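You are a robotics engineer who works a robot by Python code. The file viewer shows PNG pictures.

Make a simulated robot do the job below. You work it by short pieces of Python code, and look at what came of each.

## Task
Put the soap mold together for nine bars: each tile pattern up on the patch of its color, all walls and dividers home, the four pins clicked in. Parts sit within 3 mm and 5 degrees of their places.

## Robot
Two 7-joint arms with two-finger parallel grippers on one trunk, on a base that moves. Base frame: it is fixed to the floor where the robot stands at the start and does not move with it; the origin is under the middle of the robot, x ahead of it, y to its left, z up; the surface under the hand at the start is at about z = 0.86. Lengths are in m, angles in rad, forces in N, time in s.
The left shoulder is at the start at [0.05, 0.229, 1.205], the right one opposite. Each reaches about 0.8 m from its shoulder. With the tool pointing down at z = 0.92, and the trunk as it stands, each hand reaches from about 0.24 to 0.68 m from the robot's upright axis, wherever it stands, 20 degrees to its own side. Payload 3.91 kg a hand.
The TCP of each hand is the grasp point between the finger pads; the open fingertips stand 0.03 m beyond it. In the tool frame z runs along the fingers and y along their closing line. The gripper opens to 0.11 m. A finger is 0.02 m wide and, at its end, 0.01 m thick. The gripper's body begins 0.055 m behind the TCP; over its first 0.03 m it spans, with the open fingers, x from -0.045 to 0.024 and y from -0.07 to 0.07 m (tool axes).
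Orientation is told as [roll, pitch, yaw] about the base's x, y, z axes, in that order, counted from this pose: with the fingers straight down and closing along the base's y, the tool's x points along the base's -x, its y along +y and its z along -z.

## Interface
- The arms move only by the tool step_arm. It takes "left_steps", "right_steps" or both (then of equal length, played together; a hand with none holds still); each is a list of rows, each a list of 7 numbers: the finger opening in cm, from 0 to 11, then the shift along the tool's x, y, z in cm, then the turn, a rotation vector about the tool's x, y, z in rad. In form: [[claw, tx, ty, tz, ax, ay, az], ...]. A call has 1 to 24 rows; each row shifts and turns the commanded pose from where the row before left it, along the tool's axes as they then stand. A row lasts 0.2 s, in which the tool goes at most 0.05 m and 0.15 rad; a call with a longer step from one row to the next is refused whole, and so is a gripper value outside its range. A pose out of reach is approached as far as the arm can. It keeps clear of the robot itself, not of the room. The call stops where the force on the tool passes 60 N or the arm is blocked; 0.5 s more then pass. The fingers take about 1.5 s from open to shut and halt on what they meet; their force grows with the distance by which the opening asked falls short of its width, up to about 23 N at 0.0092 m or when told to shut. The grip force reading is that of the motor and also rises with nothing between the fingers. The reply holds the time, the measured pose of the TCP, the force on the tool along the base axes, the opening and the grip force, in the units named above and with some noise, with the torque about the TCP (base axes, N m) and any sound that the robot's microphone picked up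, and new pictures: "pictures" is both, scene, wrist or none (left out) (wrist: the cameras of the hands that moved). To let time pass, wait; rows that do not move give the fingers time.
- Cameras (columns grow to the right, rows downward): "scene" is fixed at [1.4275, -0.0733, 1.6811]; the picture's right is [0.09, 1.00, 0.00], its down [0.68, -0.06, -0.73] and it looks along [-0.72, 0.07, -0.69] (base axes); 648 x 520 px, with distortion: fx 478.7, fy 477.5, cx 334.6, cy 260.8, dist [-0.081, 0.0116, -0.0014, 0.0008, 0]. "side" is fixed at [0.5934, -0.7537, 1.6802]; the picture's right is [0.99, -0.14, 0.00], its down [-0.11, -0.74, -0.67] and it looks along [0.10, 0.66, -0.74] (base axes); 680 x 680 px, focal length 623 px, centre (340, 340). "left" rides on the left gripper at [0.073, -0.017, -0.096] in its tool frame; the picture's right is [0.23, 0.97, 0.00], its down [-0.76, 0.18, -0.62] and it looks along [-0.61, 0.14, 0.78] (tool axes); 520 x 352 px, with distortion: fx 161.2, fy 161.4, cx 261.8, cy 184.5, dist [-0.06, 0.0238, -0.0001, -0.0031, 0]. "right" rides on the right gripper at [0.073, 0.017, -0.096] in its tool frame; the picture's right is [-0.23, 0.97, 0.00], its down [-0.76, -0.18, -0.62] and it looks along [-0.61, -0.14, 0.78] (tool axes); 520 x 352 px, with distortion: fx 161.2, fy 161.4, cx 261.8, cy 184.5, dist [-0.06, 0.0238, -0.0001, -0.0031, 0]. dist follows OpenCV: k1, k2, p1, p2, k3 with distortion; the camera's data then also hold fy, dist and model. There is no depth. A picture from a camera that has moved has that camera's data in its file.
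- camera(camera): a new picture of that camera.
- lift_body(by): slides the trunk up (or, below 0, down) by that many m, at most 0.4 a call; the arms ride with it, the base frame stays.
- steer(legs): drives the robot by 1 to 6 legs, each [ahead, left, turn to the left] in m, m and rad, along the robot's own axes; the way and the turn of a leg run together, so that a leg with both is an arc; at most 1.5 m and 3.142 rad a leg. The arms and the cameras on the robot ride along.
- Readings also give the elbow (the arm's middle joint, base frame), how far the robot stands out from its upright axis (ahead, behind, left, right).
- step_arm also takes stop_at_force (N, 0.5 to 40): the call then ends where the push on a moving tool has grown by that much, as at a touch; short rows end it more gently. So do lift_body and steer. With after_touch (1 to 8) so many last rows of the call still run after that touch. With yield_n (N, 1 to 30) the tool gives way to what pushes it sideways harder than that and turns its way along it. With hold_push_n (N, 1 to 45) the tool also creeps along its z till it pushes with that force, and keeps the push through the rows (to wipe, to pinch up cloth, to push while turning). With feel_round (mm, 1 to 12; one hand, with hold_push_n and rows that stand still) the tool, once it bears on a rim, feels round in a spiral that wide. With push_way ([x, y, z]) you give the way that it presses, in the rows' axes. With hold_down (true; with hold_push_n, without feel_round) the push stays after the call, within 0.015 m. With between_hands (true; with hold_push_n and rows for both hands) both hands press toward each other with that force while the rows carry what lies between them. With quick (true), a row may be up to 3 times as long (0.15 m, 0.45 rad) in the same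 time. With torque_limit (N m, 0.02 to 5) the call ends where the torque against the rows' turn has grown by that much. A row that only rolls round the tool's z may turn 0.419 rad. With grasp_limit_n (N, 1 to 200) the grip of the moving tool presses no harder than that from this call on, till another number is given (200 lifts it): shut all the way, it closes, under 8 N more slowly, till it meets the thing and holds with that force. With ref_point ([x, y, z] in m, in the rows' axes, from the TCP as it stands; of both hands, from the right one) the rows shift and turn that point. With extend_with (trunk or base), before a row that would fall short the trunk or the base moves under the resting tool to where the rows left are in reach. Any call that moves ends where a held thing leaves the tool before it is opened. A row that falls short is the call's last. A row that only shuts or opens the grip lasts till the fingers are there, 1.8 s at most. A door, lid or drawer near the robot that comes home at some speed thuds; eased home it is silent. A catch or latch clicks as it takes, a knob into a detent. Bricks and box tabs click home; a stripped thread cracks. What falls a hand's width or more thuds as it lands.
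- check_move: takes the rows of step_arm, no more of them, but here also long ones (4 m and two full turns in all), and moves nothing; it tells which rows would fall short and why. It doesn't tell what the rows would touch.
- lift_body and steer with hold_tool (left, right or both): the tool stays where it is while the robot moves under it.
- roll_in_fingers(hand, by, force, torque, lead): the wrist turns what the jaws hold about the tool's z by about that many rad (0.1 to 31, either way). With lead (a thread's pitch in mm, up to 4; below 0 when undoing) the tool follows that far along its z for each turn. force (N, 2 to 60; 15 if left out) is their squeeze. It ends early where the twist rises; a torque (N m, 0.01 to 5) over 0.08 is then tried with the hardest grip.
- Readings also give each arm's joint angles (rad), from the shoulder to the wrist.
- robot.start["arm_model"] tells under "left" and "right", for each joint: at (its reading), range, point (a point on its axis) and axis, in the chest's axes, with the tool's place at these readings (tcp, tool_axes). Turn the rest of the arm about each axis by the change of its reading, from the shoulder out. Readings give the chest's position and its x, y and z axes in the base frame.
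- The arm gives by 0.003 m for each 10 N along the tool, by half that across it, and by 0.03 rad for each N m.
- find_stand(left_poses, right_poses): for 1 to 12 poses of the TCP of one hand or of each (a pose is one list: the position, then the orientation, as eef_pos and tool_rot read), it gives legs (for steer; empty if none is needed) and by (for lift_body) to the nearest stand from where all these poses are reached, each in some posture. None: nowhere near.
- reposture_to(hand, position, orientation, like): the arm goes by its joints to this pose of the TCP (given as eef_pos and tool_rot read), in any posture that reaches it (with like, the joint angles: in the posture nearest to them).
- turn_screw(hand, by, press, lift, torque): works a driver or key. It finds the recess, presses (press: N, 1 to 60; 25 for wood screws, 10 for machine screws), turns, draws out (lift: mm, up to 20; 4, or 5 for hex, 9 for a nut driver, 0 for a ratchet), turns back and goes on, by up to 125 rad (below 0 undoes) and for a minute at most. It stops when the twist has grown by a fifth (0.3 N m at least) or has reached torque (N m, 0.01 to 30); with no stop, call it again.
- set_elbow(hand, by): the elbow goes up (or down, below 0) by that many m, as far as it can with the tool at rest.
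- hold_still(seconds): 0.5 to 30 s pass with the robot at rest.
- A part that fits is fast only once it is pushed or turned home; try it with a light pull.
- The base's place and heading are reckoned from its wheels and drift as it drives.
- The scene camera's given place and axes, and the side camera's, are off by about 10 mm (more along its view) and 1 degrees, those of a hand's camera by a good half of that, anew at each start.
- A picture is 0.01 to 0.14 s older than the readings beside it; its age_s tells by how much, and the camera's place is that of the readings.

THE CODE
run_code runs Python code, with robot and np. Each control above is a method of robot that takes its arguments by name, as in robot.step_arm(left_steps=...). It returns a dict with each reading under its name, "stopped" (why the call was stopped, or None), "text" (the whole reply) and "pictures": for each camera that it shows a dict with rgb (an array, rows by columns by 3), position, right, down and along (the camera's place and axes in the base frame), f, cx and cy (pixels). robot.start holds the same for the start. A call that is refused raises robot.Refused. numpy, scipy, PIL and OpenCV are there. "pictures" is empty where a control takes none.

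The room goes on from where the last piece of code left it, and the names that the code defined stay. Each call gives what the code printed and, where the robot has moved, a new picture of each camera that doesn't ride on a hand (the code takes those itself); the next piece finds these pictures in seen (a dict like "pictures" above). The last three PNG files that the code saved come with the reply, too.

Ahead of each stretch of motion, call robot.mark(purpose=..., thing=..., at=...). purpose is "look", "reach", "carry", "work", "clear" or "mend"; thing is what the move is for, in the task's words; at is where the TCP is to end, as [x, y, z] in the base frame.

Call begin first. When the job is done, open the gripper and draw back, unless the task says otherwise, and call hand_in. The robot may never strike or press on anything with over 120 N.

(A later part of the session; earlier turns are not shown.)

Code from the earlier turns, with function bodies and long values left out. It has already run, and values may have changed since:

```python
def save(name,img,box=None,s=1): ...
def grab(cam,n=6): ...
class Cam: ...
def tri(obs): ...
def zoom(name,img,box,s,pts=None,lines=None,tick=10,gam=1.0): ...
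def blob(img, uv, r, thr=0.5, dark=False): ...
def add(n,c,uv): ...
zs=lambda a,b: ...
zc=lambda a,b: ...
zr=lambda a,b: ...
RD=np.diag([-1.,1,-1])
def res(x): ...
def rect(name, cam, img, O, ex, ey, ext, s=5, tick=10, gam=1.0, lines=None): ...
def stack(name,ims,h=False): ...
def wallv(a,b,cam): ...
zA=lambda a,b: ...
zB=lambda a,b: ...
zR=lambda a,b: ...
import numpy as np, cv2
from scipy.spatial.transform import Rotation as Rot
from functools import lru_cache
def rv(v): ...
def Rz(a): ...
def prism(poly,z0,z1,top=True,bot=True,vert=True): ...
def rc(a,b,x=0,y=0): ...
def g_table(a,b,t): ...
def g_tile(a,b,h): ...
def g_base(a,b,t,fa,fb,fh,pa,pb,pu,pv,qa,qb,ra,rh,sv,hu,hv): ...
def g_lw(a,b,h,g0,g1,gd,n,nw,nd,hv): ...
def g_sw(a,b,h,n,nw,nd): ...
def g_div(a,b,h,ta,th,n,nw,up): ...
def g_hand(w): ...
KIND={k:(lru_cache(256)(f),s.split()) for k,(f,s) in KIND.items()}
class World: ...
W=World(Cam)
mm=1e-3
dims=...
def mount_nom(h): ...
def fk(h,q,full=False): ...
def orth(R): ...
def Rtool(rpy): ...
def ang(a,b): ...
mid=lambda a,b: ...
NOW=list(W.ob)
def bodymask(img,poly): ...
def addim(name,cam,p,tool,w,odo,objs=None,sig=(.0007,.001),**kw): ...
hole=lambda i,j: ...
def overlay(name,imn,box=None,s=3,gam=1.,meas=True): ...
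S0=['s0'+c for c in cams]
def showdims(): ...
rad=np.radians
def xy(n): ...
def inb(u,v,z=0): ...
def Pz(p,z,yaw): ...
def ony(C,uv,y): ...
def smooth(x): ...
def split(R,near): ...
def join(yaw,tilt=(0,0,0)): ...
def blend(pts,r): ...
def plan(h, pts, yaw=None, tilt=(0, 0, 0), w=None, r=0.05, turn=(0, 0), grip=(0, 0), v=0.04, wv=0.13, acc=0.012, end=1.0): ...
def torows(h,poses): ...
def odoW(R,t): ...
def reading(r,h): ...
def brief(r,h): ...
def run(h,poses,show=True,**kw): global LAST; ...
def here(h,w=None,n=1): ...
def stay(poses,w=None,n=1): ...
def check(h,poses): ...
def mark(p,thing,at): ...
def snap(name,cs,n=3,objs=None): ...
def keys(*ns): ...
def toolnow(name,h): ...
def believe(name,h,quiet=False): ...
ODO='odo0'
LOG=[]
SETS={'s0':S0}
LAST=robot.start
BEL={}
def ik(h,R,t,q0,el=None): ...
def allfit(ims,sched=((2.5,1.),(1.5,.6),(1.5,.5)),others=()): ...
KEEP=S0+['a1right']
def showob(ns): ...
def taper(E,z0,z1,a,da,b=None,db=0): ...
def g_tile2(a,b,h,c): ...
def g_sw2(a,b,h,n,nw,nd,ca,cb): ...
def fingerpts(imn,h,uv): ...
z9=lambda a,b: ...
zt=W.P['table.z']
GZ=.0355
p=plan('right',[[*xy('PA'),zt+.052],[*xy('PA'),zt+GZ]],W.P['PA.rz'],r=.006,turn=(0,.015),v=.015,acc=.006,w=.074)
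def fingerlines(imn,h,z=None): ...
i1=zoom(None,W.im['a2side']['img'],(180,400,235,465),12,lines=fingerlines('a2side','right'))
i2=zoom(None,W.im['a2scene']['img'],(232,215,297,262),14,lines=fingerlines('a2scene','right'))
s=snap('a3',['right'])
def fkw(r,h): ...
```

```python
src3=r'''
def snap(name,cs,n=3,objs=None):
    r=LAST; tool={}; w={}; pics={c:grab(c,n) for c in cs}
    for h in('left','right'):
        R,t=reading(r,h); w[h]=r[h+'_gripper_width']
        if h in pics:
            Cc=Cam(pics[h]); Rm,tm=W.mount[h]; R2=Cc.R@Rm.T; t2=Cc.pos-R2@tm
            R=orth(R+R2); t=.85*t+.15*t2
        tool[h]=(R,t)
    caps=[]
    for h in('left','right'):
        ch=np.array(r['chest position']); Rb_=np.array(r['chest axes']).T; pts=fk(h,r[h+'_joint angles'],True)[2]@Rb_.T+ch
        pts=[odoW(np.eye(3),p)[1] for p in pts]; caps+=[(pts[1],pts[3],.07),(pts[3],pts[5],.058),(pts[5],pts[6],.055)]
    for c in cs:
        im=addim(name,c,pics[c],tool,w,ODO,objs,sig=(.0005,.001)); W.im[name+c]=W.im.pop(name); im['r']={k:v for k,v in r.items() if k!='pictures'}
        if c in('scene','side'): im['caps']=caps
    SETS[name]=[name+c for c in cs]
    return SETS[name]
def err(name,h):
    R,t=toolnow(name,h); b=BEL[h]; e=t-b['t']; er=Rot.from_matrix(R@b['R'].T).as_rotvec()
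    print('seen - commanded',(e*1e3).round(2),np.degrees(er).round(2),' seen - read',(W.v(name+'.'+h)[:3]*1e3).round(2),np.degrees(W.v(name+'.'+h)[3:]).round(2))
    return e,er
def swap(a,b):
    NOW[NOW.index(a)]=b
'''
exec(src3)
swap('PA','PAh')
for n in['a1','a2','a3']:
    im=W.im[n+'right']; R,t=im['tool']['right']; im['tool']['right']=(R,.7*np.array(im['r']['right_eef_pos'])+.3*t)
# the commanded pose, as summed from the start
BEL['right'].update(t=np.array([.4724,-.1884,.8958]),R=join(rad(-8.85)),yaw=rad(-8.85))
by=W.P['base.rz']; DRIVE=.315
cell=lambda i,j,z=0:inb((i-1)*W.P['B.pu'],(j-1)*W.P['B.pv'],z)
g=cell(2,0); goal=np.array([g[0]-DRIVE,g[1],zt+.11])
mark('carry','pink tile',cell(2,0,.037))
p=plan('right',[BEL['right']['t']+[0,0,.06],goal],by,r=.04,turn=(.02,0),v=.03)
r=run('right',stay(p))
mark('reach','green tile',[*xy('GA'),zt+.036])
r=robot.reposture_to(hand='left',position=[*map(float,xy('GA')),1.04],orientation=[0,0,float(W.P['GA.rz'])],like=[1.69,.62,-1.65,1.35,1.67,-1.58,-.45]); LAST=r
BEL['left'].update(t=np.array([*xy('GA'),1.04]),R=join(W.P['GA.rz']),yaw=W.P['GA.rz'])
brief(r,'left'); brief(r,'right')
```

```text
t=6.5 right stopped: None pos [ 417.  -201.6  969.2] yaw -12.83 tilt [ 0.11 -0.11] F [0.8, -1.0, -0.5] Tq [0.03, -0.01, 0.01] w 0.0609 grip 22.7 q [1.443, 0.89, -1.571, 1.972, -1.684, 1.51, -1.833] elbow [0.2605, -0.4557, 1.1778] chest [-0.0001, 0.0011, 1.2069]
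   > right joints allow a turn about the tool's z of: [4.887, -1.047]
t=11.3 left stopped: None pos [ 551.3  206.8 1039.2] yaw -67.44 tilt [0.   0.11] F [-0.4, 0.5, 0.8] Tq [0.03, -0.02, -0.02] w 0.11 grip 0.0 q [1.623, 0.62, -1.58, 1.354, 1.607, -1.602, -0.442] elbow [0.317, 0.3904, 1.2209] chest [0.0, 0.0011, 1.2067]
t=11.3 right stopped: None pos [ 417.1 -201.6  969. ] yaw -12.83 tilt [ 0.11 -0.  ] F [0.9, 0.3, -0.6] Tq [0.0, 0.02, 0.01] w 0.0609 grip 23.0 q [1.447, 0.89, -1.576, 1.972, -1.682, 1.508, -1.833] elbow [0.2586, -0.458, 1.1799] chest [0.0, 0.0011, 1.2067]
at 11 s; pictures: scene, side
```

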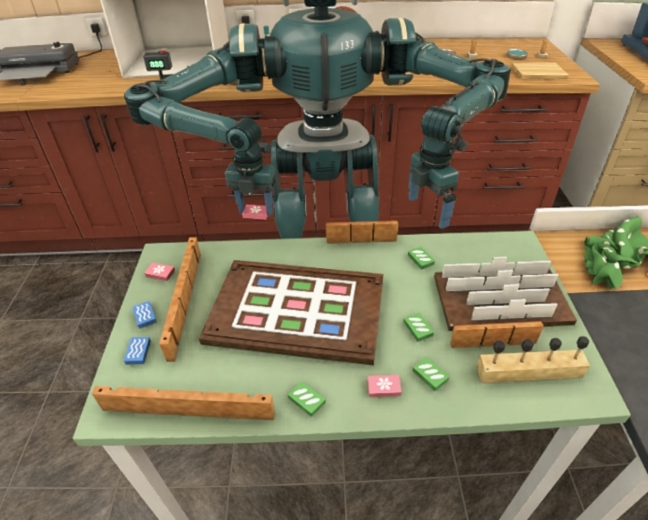

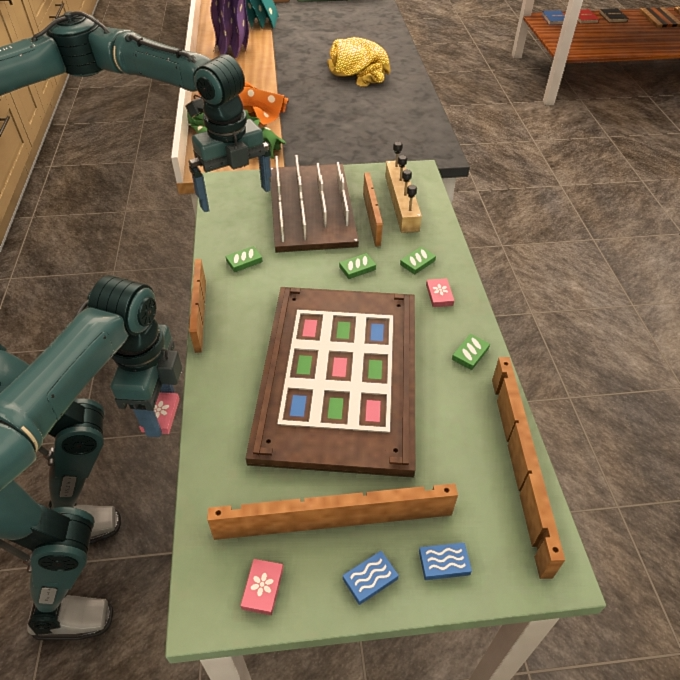

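```python
s=snap('b1',['left','right','side','scene'])
W.fit(s,keys('b1.left','b1.right','PAh'))
KEEP=S0+['a1right','a2right','b1left','b1right','b1side','b1scene']
allfit(KEEP)
for n in s: W.report(n)
err('b1','left'); err('b1','right')
showdims(); showob(['table','base','GA','PAh','cam.right','cam.left','D1','D2','D3','D4'])
overlay('a.png','b1left',None,3)
```

```text
fit 13s
b1left 1003 edges med 0.09 px; table:91/0.16 base:109/0.10 GA:40/0.20 GB:13/0.16 SW1:31/0.26 SW2:128/0.07 D1:160/0.09 D2:76/0.08 D3:68/0.07 D4:10/0.10 rack:188/0.09 block:89/0.09
b1right 856 edges med 0.09 px; table:306/0.09 base:226/0.09 PAh:94/0.08 PC:20/0.15 GB:43/0.10 GC:27/0.08 SW1:140/0.07
b1side 2992 edges med 0.09 px; table:721/0.15 base:811/0.10 PAh:19/0.05 PB:61/0.07 PC:35/0.09 GA:44/0.06 GB:54/0.09 GC:57/0.05 GD:46/0.08 BA:76/0.05 BB:69/0.08 LW1:323/0.10 LW2:328/0.05 SW1:53/0.21 SW2:85/0.05 D4:1/0.79 rack:121/0.15 block:88/0.07
b1scene 2355 edges med 0.10 px; table:760/0.15 base:439/0.07 PAh:23/0.24 PB:41/0.08 PC:44/0.12 GA:42/0.09 GB:47/0.07 GC:44/0.09 GD:66/0.06 BA:31/0.11 BB:52/0.10 LW1:152/0.06 LW2:227/0.10 SW1:81/0.11 SW2:96/0.10 D1:5/0.20 D2:4/0.32 D3:6/0.06 D4:6/0.08 rack:54/0.07 block:135/0.14
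seen - commanded [ 1.29  0.41 -0.8 ] [ 0.03  0.08 -0.11]  seen - read [-0.68 -0.1   0.02] [-0.08  0.05  0.18]
seen - commanded [ 0.48  0.62 -0.09] [ 0.09 -0.02  0.28]  seen - read [-0.32 -0.33  0.09] [-0.   -0.03  0.03]
T.a=278.70(0.31) T.b=523.54(0.57) T.t=29.53(0.23) t.a=19.86(0.03) t.b=30.81(0.04) t.h=13.97(0.06) B.a=124.84(0.15) B.b=184.60(0.21) B.t=20.28(0.10) B.fa=85.97(0.11) B.fb=123.89(0.16) B.fh=3.85(0.04) B.pa=20.35(0.06) B.pb=31.26(0.06) B.pu=58.85(0.07) B.pv=83.89(0.10) B.qa=10.90(0.03) B.qb=20.03(0.04) B.ra=105.00(2.00) B.rh=6.00(2.00) B.sv=167.00(2.00) B.hu=95.52(0.17) B.hv=152.91(0.22) L.a=166.56(0.19) L.b=8.86(0.03) L.h=60.18(0.09) L.g0=123.46(0.16) L.g1=136.53(0.20) L.gd=6.40(0.07) L.n=42.01(0.09) L.nw=2.56(0.20) L.nd=5.10(0.15) S.a=92.50(0.17) S.b=5.82(0.03) S.h=60.12(0.10) S.n=30.51(0.27) DL.a=127.81(0.22) DS.a=90.22(0.32) D.b=2.08(0.04) D.h=54.49(0.26) D.ta=15.82(0.08) D.th=17.94(0.15) D.nw=1.99(0.16) R.a=84.70(0.12) R.b=142.24(0.18) R.h=16.02(0.13) K.a=20.05(0.07) K.b=104.93(0.15) K.h=40.26(0.12) P.h=96.92(1.45) P.c=8.58(1.45) F.x=8.90(0.26) F.z=28.51(0.73) t.c=0.26(0.04) S.ca=1.50(0.20) S.cb=-0.07(0.06)
table [718.36   3.02 858.8 ] [ 0.    0.   -2.37] sd [0.46 0.42 0.71 0.   0.   0.06]
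base [ 693.39 -107.83  880.86] [  0.     0.   -13.14] sd [0.48 0.42 0.7  0.   0.   0.06]
GA [549.65 206.38   0.  ] [  0.     0.   -67.53] sd [0.41 0.39 0.   0.   0.   0.28]
PAh [ -0.21  -0.11 -36.56] [-0.07  1.13  0.22] sd [0.37 0.3  0.68 0.37 0.31 0.18]
cam.right [  2.04   5.01 -11.54] [ 0.36 -0.58  0.03] sd [0.36 0.31 0.68 0.03 0.03 0.07]
cam.left [-8.61  2.52  3.22] [ 0.42 -0.28 -1.6 ] sd [0.43 0.39 0.74 0.05 0.06 0.08]
D1 [635.39 366.54   0.  ] [ 0.56  0.   87.59] sd [0.57 0.52 0.   0.32 0.   0.08]
D2 [684.72 362.11   0.  ] [ 0.19  0.   87.69] sd [0.67 0.56 0.   0.48 0.   0.1 ]
D3 [725.78 362.89   0.  ] [-8.000e-02  0.000e+00  8.767e+01] sd [0.78 0.57 0.   0.51 0.   0.18]
D4 [775.26 357.74   0.  ] [-0.26  0.   87.51] sd [0.9  0.65 0.   0.59 0.   0.21]
at 11 s; pictures: a.png
```

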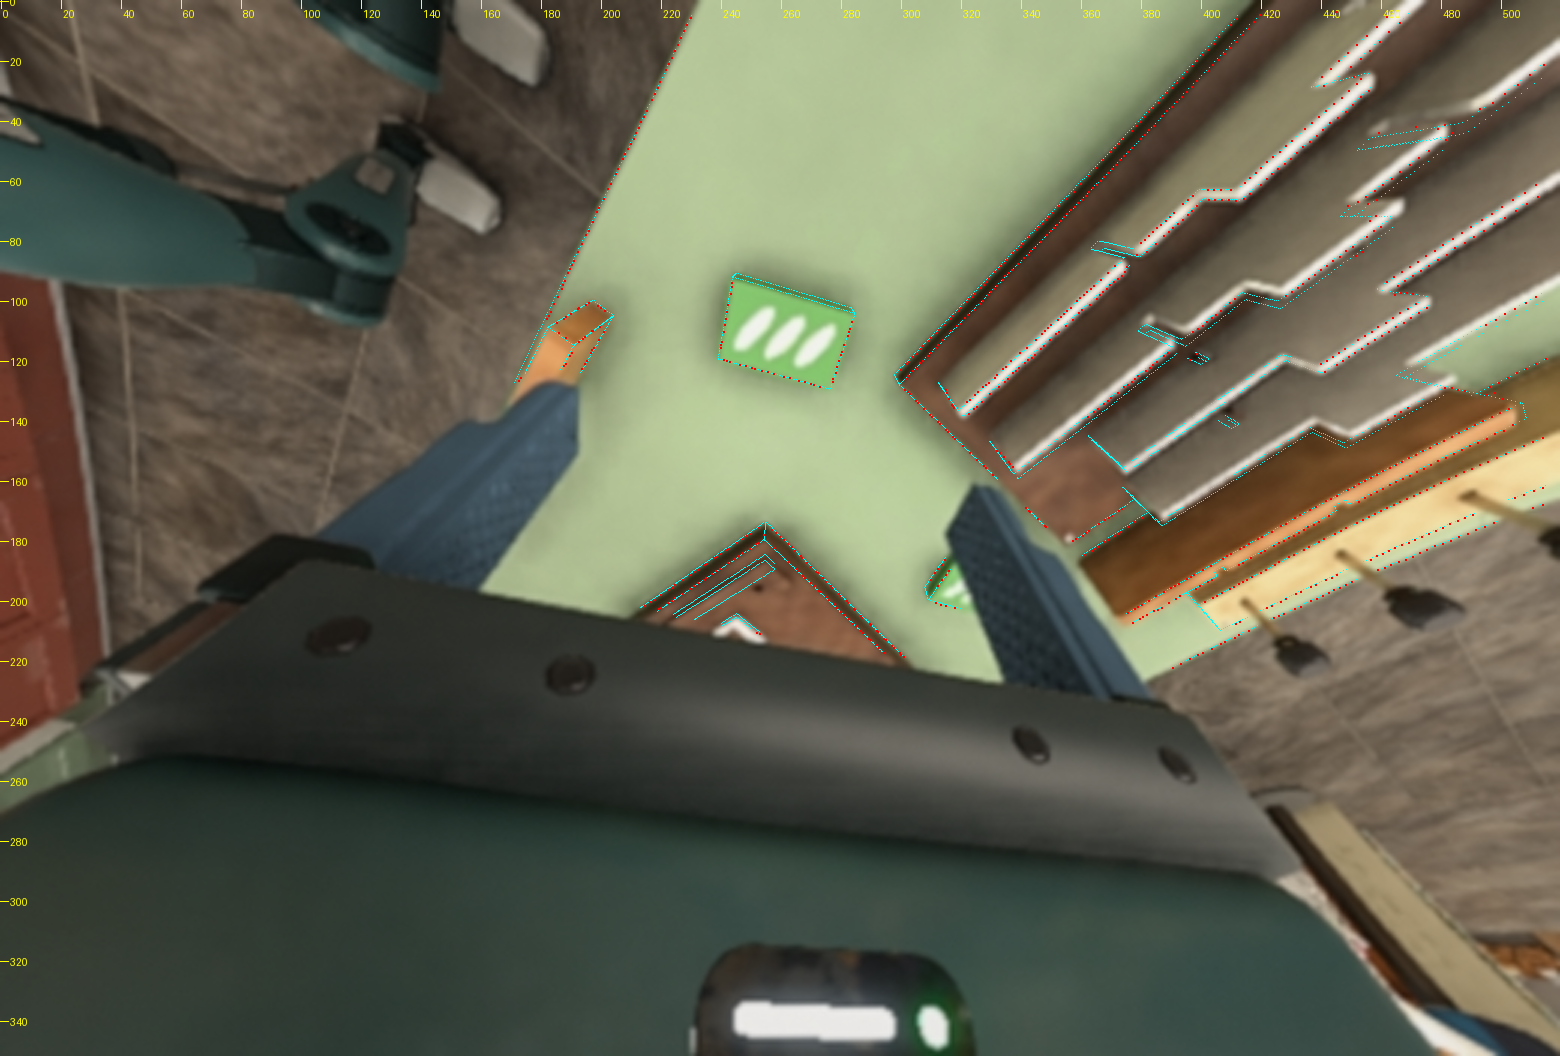

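```python
DIVS=('D1','D2','D3','D4')
for n in DIVS:
    k=n.lower(); W.six(n,[*(mid(k+'a',k+'b')[:2]+[.0016,-.0005]),0,0,0,rad(87.6)],[.002,.002,0,.02,0,.004])
for k in['D.b','D.h','D.nw']: W.P[k]=dims[k]*mm
for im in W.im.values(): im['skip']=DIVS
_addim=addim
def addim(*a,**k):
    im=_addim(*a,**k); im['skip']=SKIP; return im
SKIP=DIVS
R,t=toolnow('b1','left'); BEL['left']['t']=(t+BEL['left']['t'])/2
zt=W.P['table.z']; by=W.P['base.rz']
p=plan('left',[[*xy('GA'),zt+.10],[*xy('GA'),zt+GZ+.0005]],W.P['GA.rz'],w=.074,r=.02,turn=(0,.05),grip=(0,.05),v=.035,end=.5)
r=run('left',stay(p))
s=snap('b2',['left']); W.fit(s,keys('b2.left')); e,er=err('b2','left'); W.report('b2left')
print('tile in tool',((W.pose('GA')[1]-toolnow('b2','left')[1])@toolnow('b2','left')[0]*1e3).round(1))
if abs(e).max()<.0025:
    r=run('left',here('left',0.0))
zoom('b.png',W.im['b2left']['img'],(180,110,340,210),9,lines=fingerlines('b2left','left'))
```

```text
t=13.6 left stopped: None pos [549.5 206.8 894.8] yaw -67.44 tilt [-0.06  0.11] F [-0.2, -0.5, 0.2] Tq [0.02, -0.01, -0.03] w 0.0744 grip 0.0 q [1.386, 0.578, -1.658, 1.274, 1.475, -1.349, -0.463] elbow [0.3147, 0.3823, 1.1533] chest [0.0001, 0.0001, 1.2043]
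   > left joints allow a turn about the tool's z of: [2.443, -3.491]
seen - commanded [ 0.18 -0.22  0.05] [0.13 0.18 0.07]  seen - read [ 0.29 -0.55  0.21] [ 0.03  0.07 -0.02]
b2left 499 edges med 0.12 px; table:55/0.27 GA:136/0.14 SW1:57/0.34 SW2:52/0.07 rack:199/0.09
tile in tool [ 0.2 -0.  36. ]
t=14.7 left stopped: None pos [549.5 206.9 894.7] yaw -67.44 tilt [-0.06  0.11] F [0.7, -0.7, -0.6] Tq [0.04, -0.06, -0.01] w 0.061 grip 23.1 q [1.386, 0.578, -1.658, 1.274, 1.475, -1.349, -0.464] elbow [0.3147, 0.3823, 1.1533] chest [0.0001, 0.0001, 1.2043]
   > left joints allow a turn about the tool's z of: [2.443, -3.491]
at 15 s; pictures: scene, side, b.png
```

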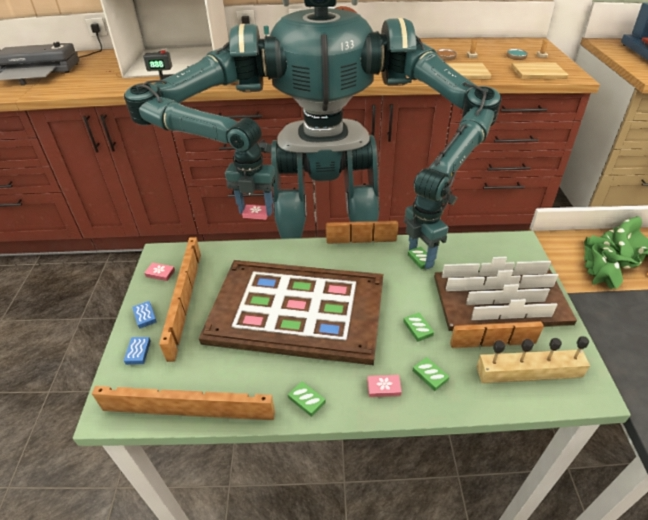

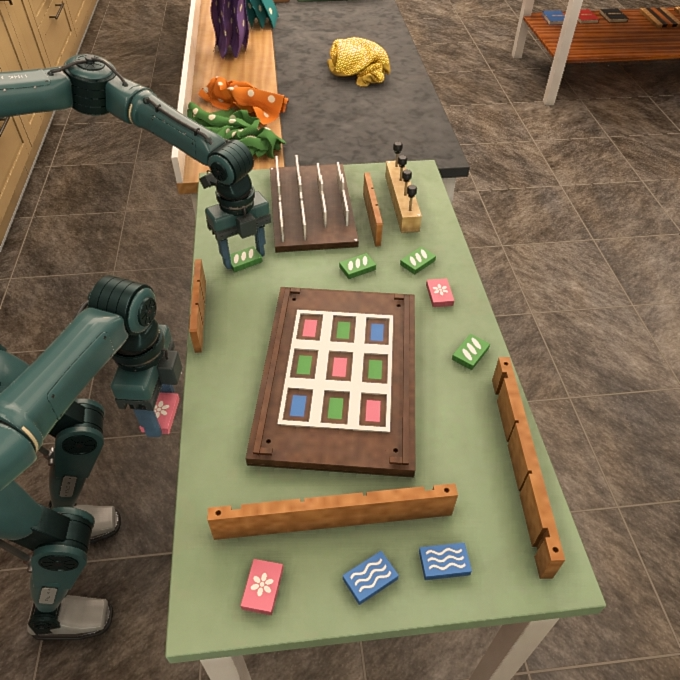

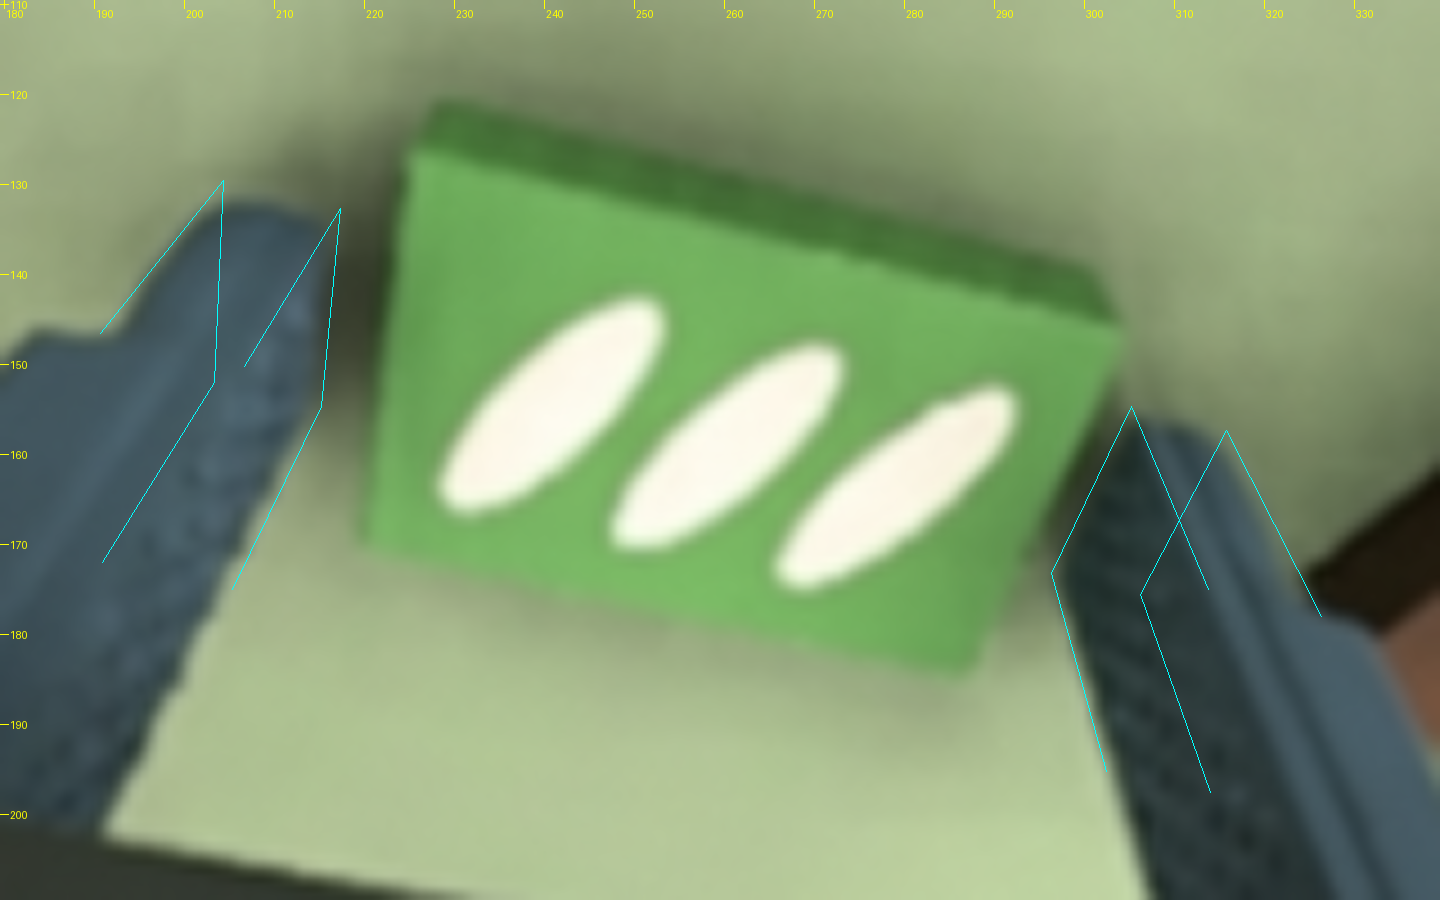

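```python
W.add('GAh','tile','left',[0,0,-.036,0,0,0],[.003,.002,.003,.03,.03,.03]); swap('GA','GAh')
mark('carry','green tile',cell(1,2,.037))
p=plan('left',[BEL['left']['t']+[0,0,.11],[.43,.14,zt+.14]],by,r=.05,turn=(.04,0),v=.04)
check('left',p)
r=run('left',p)
pre={h:reading(r,h) for h in('left','right')}; preB=r['robot x, y, heading']
mark('carry','pink tile',cell(2,0,.09))
r=robot.steer(legs=[[DRIVE,0,0]]); LAST=r
print(r['text'])
```

```text
12 rows: every row is in reach
t=17.5 left stopped: None pos [427.9 140.  999.3] yaw -13.18 tilt [0.17 0.17] F [0.5, -0.5, -0.2] Tq [0.01, -0.03, 0.0] w 0.061 grip 22.6 q [1.571, 0.689, -1.625, 1.888, 1.557, -1.525, 0.97] elbow [0.3022, 0.4152, 1.2041] chest [0.0001, 0.0001, 1.2045]
   > left joints allow a turn about the tool's z of: [3.84, -1.92]
t: 20.0
left_eef_pos: [0.746, 0.1387, 0.9988]
left_tool_rot: [0.005, -0.002, -0.228]
left_wrist_force: [-0.1, 0.2, -1.5]
left_torque: [0.02, -0.02, -0.01]
left_gripper_width: 0.061
left_grasp_force: 23.5
left_joint angles: [1.571, 0.691, -1.625, 1.894, 1.552, -1.522, 0.972]
left_elbow: [0.6206, 0.4103, 1.2074]
right_eef_pos: [0.7346, -0.2036, 0.9681]
right_tool_rot: [0.001, 0.0, -0.22]
right_wrist_force: [-0.6, 0.7, -0.3]
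right_torque: [-0.01, 0.0, -0.01]
right_gripper_width: 0.0609
right_grasp_force: 23.1
right_joint angles: [1.449, 0.89, -1.576, 1.972, -1.681, 1.508, -1.833]
right_elbow: [0.5803, -0.4605, 1.1828]
trunk travel left (down, up): [-0.425, 0.078]
robot x, y, heading: [0.3186, 0.0016, 0.003]
stands out: [0.476, 0.295, 0.47, 0.517]
chest position: [0.3181, -0.0027, 1.2056]
chest axes: [[1.0, 0.0039, -0.0003], [-0.0039, 1.0, 0.0], [0.0003, 0.0, 1.0]]
at 20 s; pictures: scene, side
```

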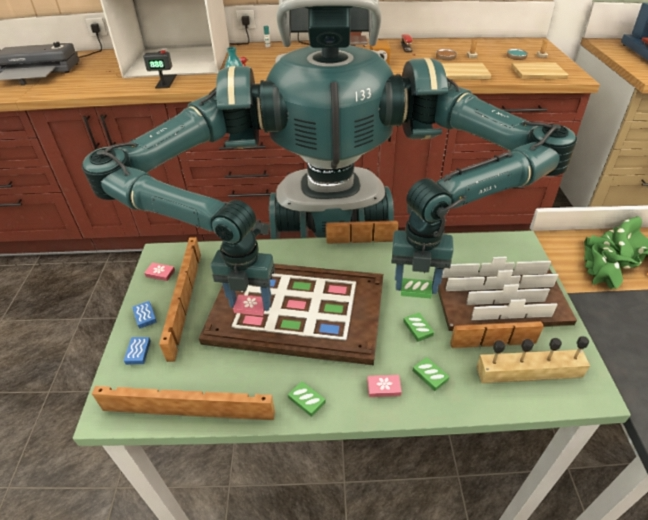

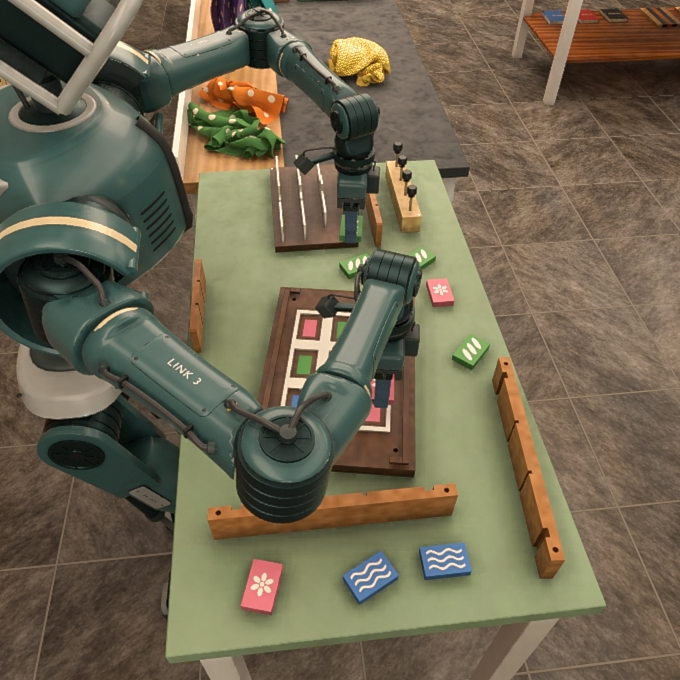

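```python
W.six('odo1',np.zeros(6),[.006,.006,0,0,0,.01]); ODO='odo1'
s=snap('c1',['left','right','side','scene'])
fr=keys('odo1','c1.left','c1.right','PAh','GAh')
W.fit(s,fr,((7,4.),(5,2.5),(3,1.5),(2,.7),(1.5,.5)))
for n in s: W.report(n)
showob(['odo1','c1.left','c1.right','PAh','GAh'])
overlay('a.png','c1right',None,3); overlay('b.png','c1left',None,3)
```

```text
c1left 1232 edges med 0.13 px; table:33/0.07 base:655/0.13 PC:16/0.13 GAh:102/0.20 GB:27/0.42 GC:51/0.20 LW2:44/0.15 SW2:97/0.10 rack:144/0.10 block:63/0.10
c1right 1502 edges med 0.15 px; table:114/0.24 base:849/0.13 PAh:96/0.14 PC:100/0.13 GD:4/0.07 BA:30/0.39 BB:12/0.61 LW1:297/0.20
c1side 1833 edges med 0.09 px; table:703/0.13 base:170/0.12 PAh:4/0.08 PB:62/0.07 PC:25/0.05 GAh:8/0.40 GD:46/0.10 BA:76/0.05 BB:69/0.08 LW1:178/0.10 LW2:331/0.06 SW1:28/0.13 rack:97/0.16 block:36/0.04
c1scene 2149 edges med 0.11 px; table:701/0.17 base:360/0.07 PAh:10/0.41 PB:41/0.10 PC:45/0.11 GAh:34/0.22 GB:47/0.07 GC:46/0.07 GD:66/0.09 BA:31/0.13 BB:52/0.13 LW1:147/0.08 LW2:227/0.10 SW1:56/0.16 SW2:97/0.11 rack:53/0.07 block:136/0.14
odo1 [6.12 4.86 0.  ] [ 0.    0.   -0.13] sd [0.36 0.61 0.   0.   0.   0.04]
c1.left [-0.18 -0.43 -0.06] [ 0.04  0.04 -0.08] sd [0.37 0.35 0.04 0.01 0.02 0.04]
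c1.right [0.23 0.47 0.99] [0.05 0.   0.06] sd [0.37 0.35 0.03 0.01 0.02 0.04]
PAh [ 2.00e-02 -2.10e-01 -3.68e+01] [-0.57  0.65 -0.05] sd [0.14 0.13 0.23 0.52 0.35 0.24]
GAh [  0.05  -0.37 -35.72] [ 0.57 -0.3   0.1 ] sd [0.09 0.09 0.14 0.44 0.42 0.19]
at 20 s; pictures: a.png, b.png
```

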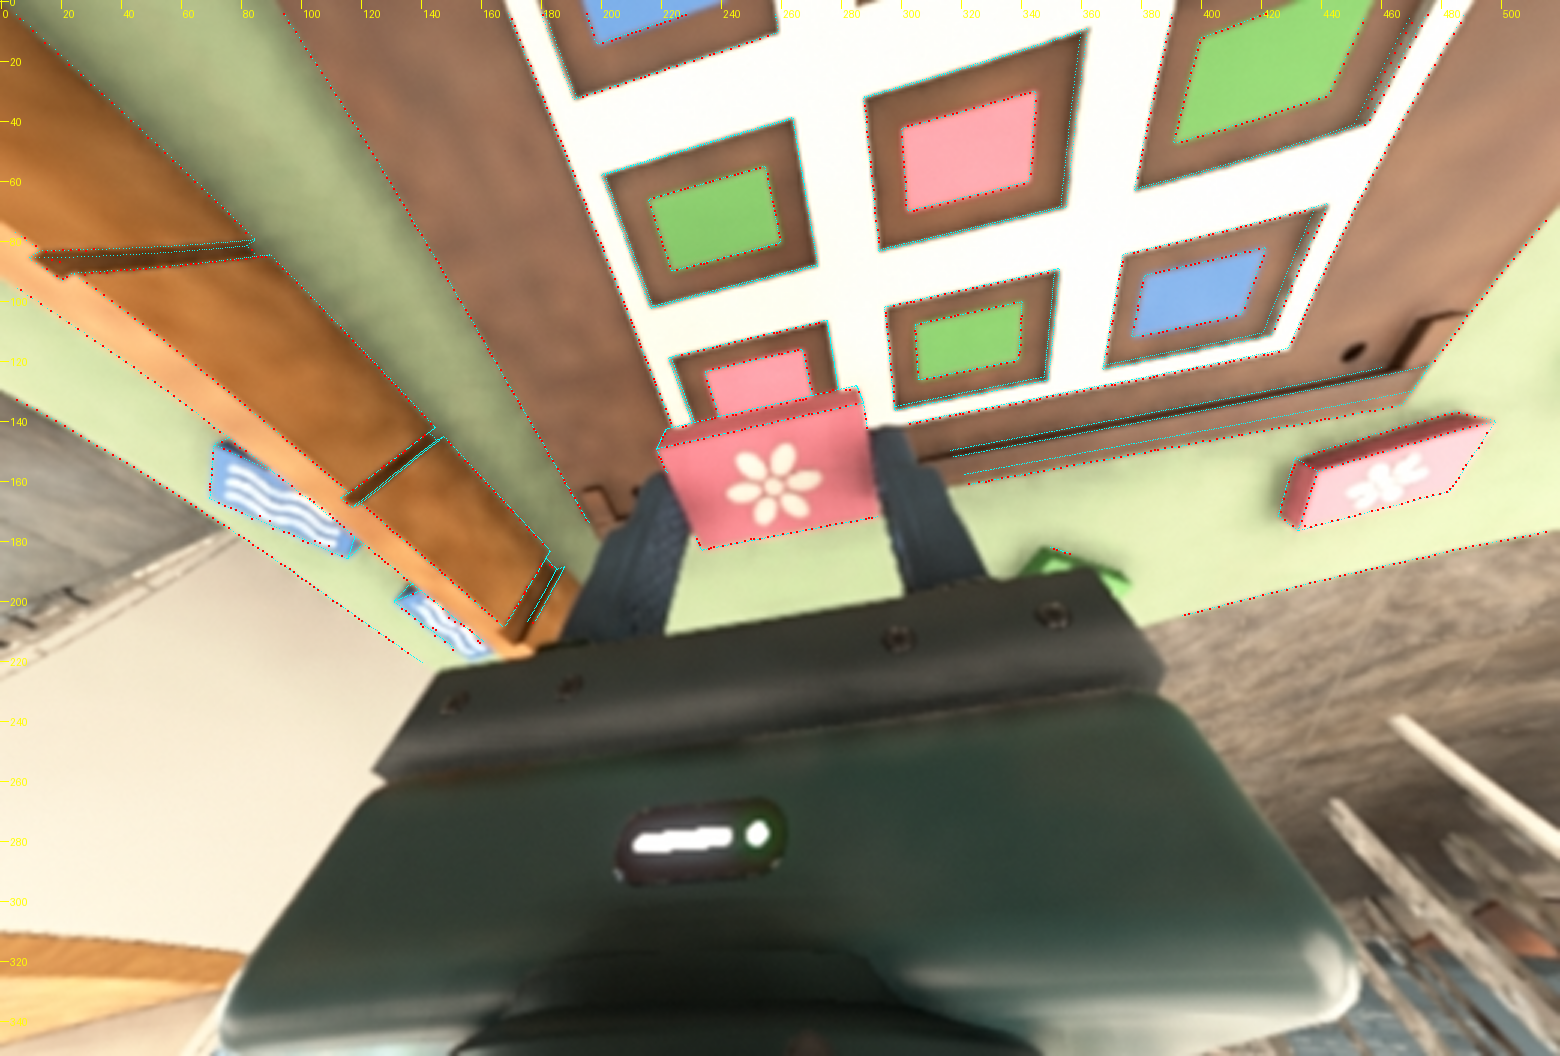

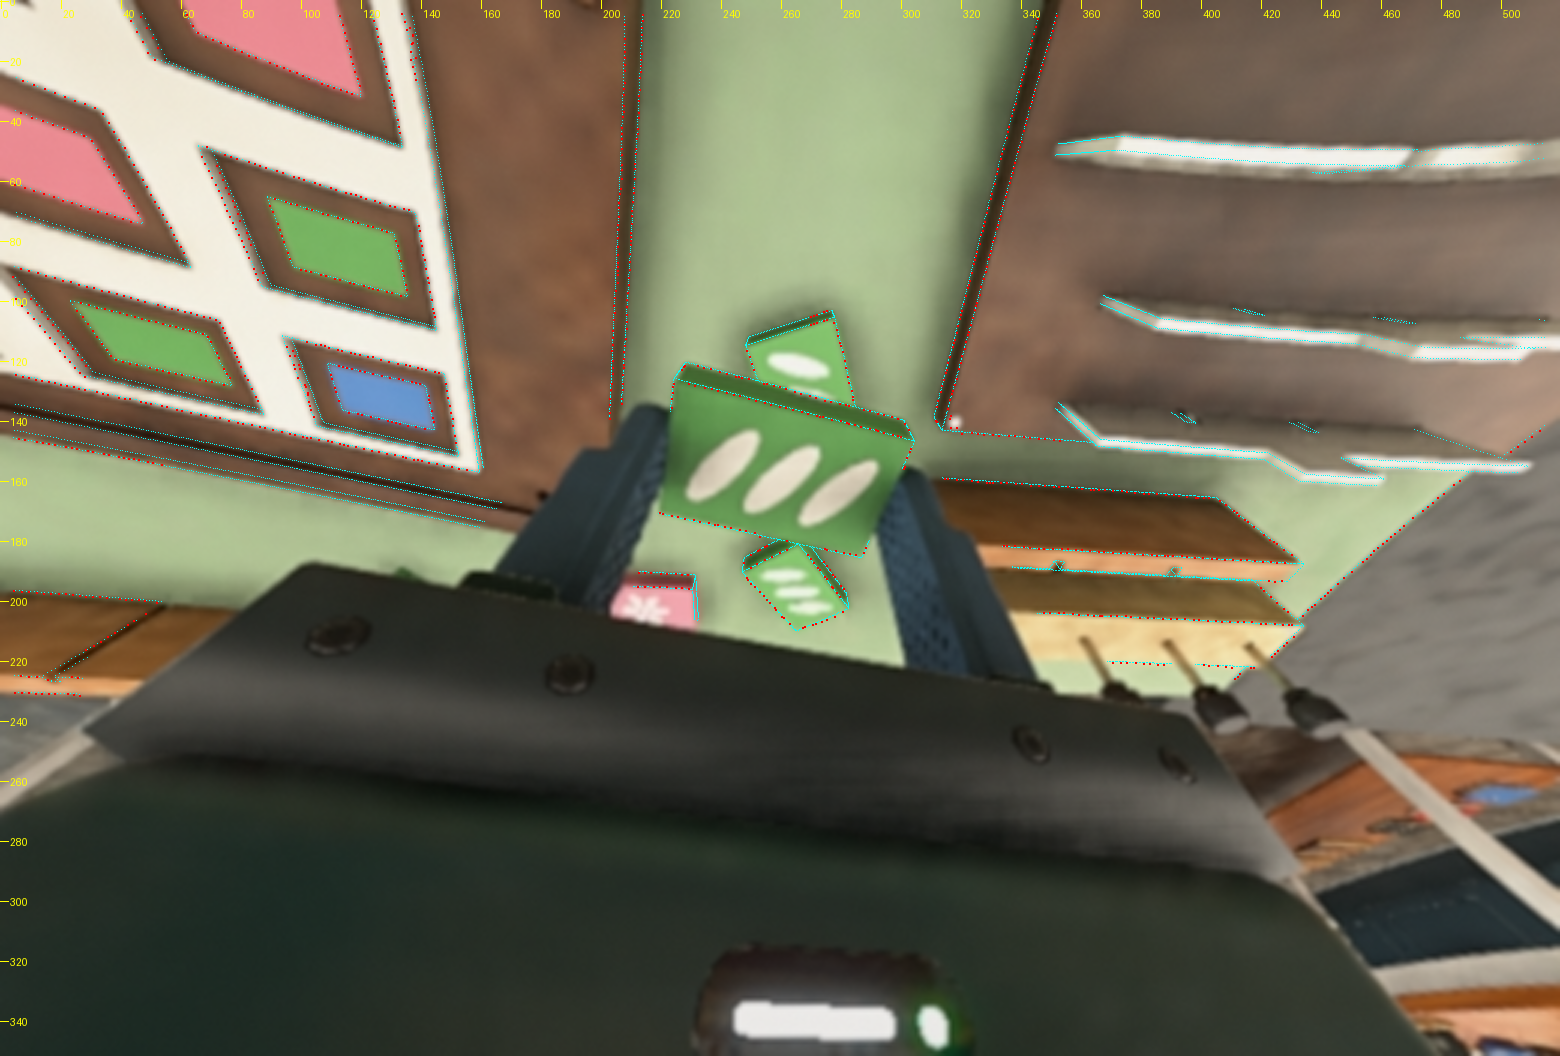

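```python
KEEP=S0+['a1right','a2right','b1left','b1right','b2left']+SETS['c1']
allfit(KEEP,((2,.7),(1.5,.5)))
showdims(); showob(['table','base','odo1','cam.right','cam.left','PAh','GAh','c1.left','c1.right'])
for h in('left','right'): believe('c1',h,True)
zt=W.P['table.z']; by=W.P['base.rz']
def tool_for(held,u,v,z,yaw_obj,level=True):
    # TCP pose that puts the held part's origin at (u,v,z) of the mold base with that yaw (world)
    Rh,th=W.T(held)
    if level: Rh=Rz(W.P[held+'.rz'])
    U=Rz(yaw_obj)@Rh.T; y,tl=split(U@RD,yaw_obj-W.P[held+'.rz'])
    return inb(u,v,z)-U@th,y,tl
cuv=lambda i,j:((i-1)*W.P['B.pu'],(j-1)*W.P['B.pv'])
t,y,tl=tool_for('PAh',*cuv(2,0),.011,by)
mark('carry','pink tile',t-[0,0,.011])
p=plan('right',[t+[0,0,.015],t],y,tl,r=.012,v=.02,acc=.008,turn=(0,.01))
r=run('right',stay(p))
s=snap('c2',['right','scene']); W.fit(s,keys('c2.right','PAh'),others=['c1right','b1right'])
e,er=err('c2','right'); W.report('c2right')
def relbase(name,n,show=True):
    R,t=W.pose(n,W.im[SETS[name][0]]); Rb_,tb=W.pose('base'); l=Rb_.T@(t-tb); U=Rb_.T@R; yw=np.arctan2(U[1,0],U[0,0]); tl=Rot.from_matrix(U@Rz(-yw)).as_rotvec()
    if show: print(n,'in base (mm)',(l*1e3).round(2),'yaw %.2f'%np.degrees(yw),'tilt about u,v',np.degrees(tl[:2]).round(2))
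    return l,yw,tl
relbase('c2','PAh'); print('target',np.array(cuv(2,0))*1e3); showob(['PAh'])
overlay('a.png','c2right',(150,40,400,220),6)
```

```text
fit 16s
T.a=278.82(0.30) T.b=524.10(0.56) T.t=30.03(0.24) t.a=19.82(0.03) t.b=30.82(0.04) t.h=14.02(0.05) B.a=124.87(0.14) B.b=184.96(0.20) B.t=20.32(0.09) B.fa=85.94(0.11) B.fb=123.64(0.14) B.fh=4.03(0.03) B.pa=20.61(0.04) B.pb=31.63(0.04) B.pu=58.87(0.07) B.pv=84.02(0.09) B.qa=10.91(0.02) B.qb=20.01(0.03) B.ra=105.00(2.00) B.rh=6.00(2.00) B.sv=167.00(2.00) B.hu=95.59(0.17) B.hv=153.12(0.22) L.a=166.70(0.18) L.b=8.86(0.03) L.h=60.16(0.08) L.g0=123.42(0.16) L.g1=136.65(0.20) L.gd=6.46(0.08) L.n=41.95(0.06) L.nw=2.72(0.05) L.nd=4.96(0.12) S.a=92.15(0.16) S.b=5.84(0.03) S.h=60.27(0.09) S.n=30.09(0.35) DL.a=127.81(0.22) DS.a=90.22(0.32) D.b=1.50(0.04) D.h=55.50(0.26) D.ta=15.82(0.08) D.th=17.94(0.15) D.nw=2.40(0.16) R.a=84.85(0.11) R.b=142.42(0.17) R.h=16.14(0.08) K.a=20.06(0.07) K.b=105.07(0.15) K.h=40.34(0.11) P.h=96.98(1.45) P.c=8.52(1.45) F.x=8.90(0.26) F.z=28.33(0.72) t.c=0.18(0.03) S.ca=0.19(0.19) S.cb=0.01(0.05)
table [718.64   2.9  858.53] [ 0.    0.   -2.45] sd [0.46 0.46 0.67 0.   0.   0.08]
base [ 693.57 -108.24  880.6 ] [  0.     0.   -13.21] sd [0.48 0.45 0.67 0.   0.   0.08]
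odo1 [6.28 4.14 0.  ] [ 0.    0.   -0.11] sd [0.56 0.82 0.   0.   0.   0.05]
cam.right [  2.07   5.01 -11.84] [ 0.33 -0.57  0.09] sd [0.35 0.3  0.66 0.03 0.03 0.08]
cam.left [-8.89  3.    3.07] [ 0.44 -0.23 -1.49] sd [0.4  0.37 0.68 0.03 0.04 0.08]
PAh [ -0.08  -0.2  -36.64] [-0.38  0.89 -0.02] sd [0.37 0.29 0.68 0.4  0.26 0.21]
GAh [  0.26  -0.06 -35.79] [0.32 0.16 0.04] sd [0.39 0.35 0.69 0.45 0.34 0.2 ]
c1.left [-0.08 -0.32 -0.1 ] [ 0.04  0.01 -0.07] sd [0.41 0.39 0.27 0.03 0.04 0.04]
c1.right [0.12 0.35 0.61] [ 0.04 -0.02  0.06] sd [0.41 0.39 0.26 0.03 0.03 0.04]
t=21.2 right stopped: None pos [ 732.2 -202.6  929.1] yaw -13.23 tilt [-0.06  0.06] F [0.3, -0.2, 0.0] Tq [0.01, -0.01, -0.02] w 0.0609 grip 22.8 q [1.37, 0.904, -1.616, 1.981, -1.766, 1.436, -1.815] elbow [0.5764, -0.4611, 1.1641] chest [0.3184, -0.0027, 1.2056]
   > right joints allow a turn about the tool's z of: [4.887, -1.222]
seen - commanded [ 0.27 -0.74  1.23] [ 0.07  0.05 -0.03]  seen - read [-0.34 -1.39  0.4 ] [ 0.11 -0.02  0.06]
c2right 1531 edges med 0.10 px; table:106/0.23 base:989/0.08 PAh:94/0.10 PC:83/0.16 GD:1/0.53 BA:22/0.33 LW1:236/0.14
PAh in base (mm) [ 59.34 -84.63  12.19] yaw 0.04 tilt about u,v [-0.22  0.69]
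target [ 58.8677104  -84.01865763]
PAh [  0.    -0.19 -36.68] [-0.28  0.62  0.05] sd [0.09 0.07 0.14 0.29 0.19 0.14]
at 21 s; pictures: scene, side, a.png
```

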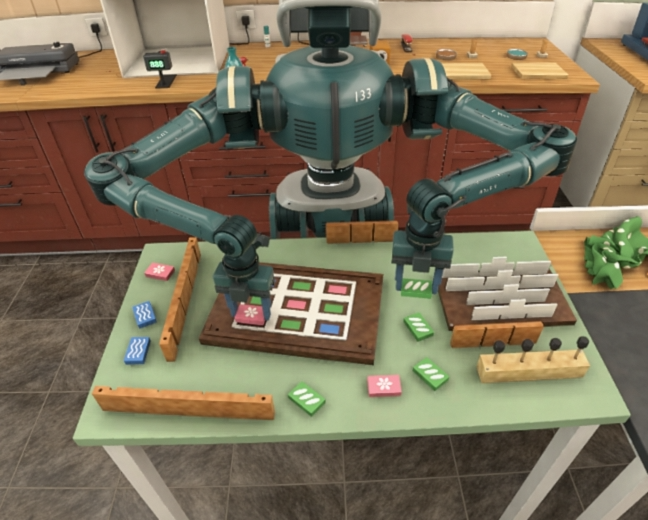

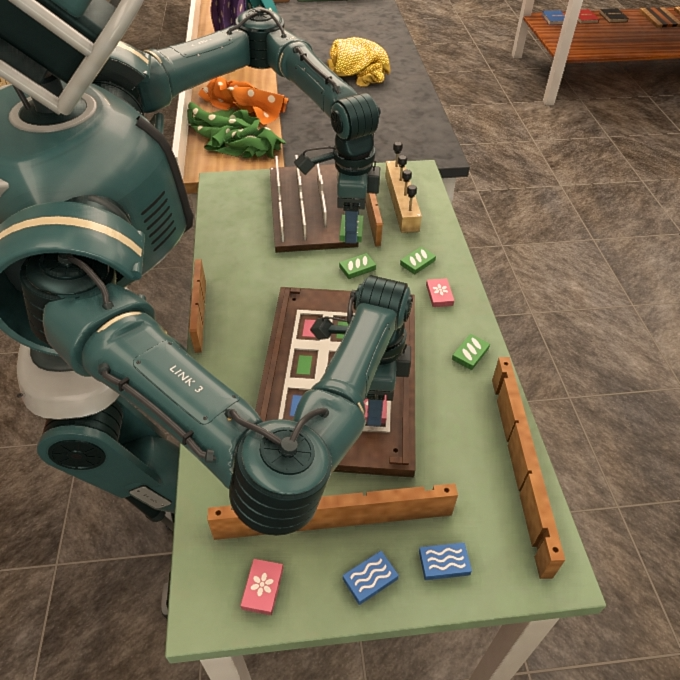

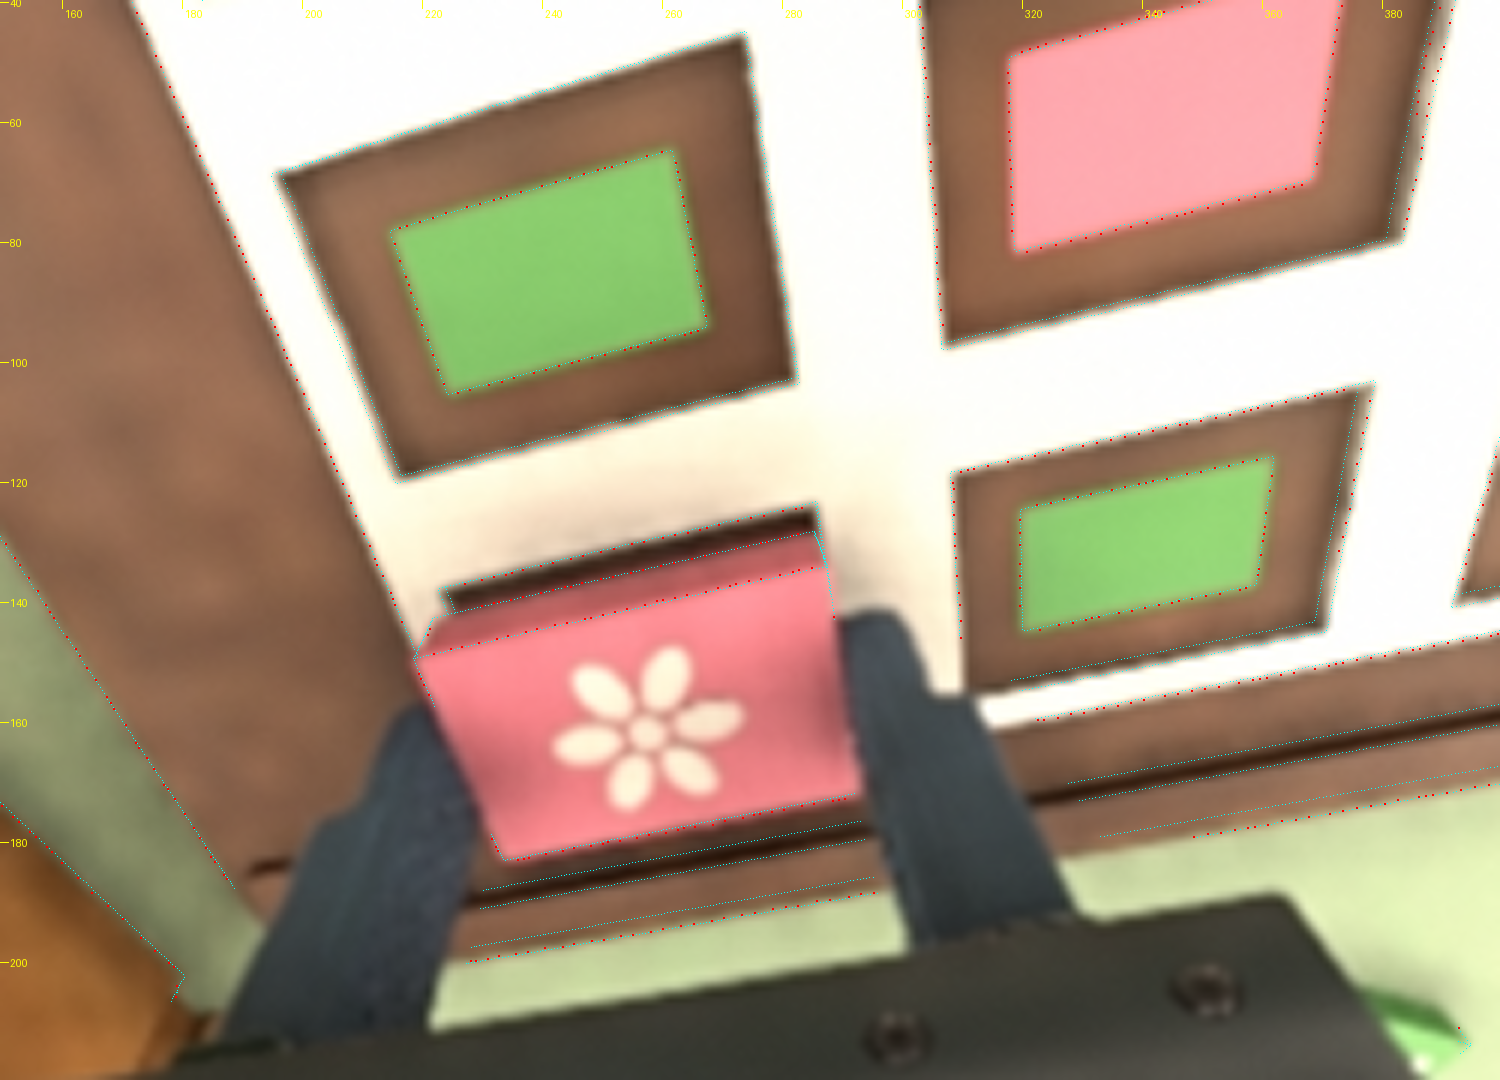

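```python
def descend(h,t,y,tl,steps,n_corr=1):
    # straight down to t in the given steps (fractions are scaled); the sideways correction is made in the first rows
    b=BEL[h]; y0,t0=split(b['R'],b['yaw']); st=np.cumsum(steps)/np.sum(steps); o=[]
    for i,f in enumerate(st):
        k=min((i+1)/n_corr,1); p=b['t']+(t-b['t'])*[k,k,f]; o.append((p,y0+(y-y0)*k,t0+(np.array(tl)-t0)*k,b['w']))
    return o
believe('c2','right',True)
t,y,tl=tool_for('PAh',*cuv(2,0),-.0003,by)
r=run('right',stay(descend('right',t,y,tl,[2,2.5,2,1.5,1.5,1.5,1,.5]),n=2),stop_at_force=4)
s=snap('c3',['right']); W.fit(s,keys('c3.right','PAh'))
e,er=err('c3','right'); relbase('c3','PAh'); showob(['PAh'])
overlay('a.png','c3right',(150,40,400,220),6)
```

```text
t=23.4 right stopped: None pos [ 733.  -202.3  916.6] yaw -13.17 tilt [-0.06 -0.06] F [0.5, -0.6, 2.1] Tq [-0.05, -0.02, -0.02] w 0.0609 grip 22.5 q [1.349, 0.894, -1.627, 1.969, -1.792, 1.415, -1.813] elbow [0.575, -0.4616, 1.1599] chest [0.3182, -0.0027, 1.2056]
   > right joints allow a turn about the tool's z of: [4.887, -1.222]
seen - commanded [0.76 0.37 0.07] [ 0.01 -0.05  0.06]  seen - read [-0.48 -0.79  0.46] [ 0.07 -0.05  0.04]
PAh in base (mm) [ 59.42 -83.55  -0.14] yaw -0.18 tilt about u,v [-0.57  0.6 ]
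PAh [ -0.13  -0.27 -36.59] [-0.59  0.64 -0.19] sd [0.36 0.2  0.5  0.65 0.45 0.34]
at 23 s; pictures: scene, side, a.png
```

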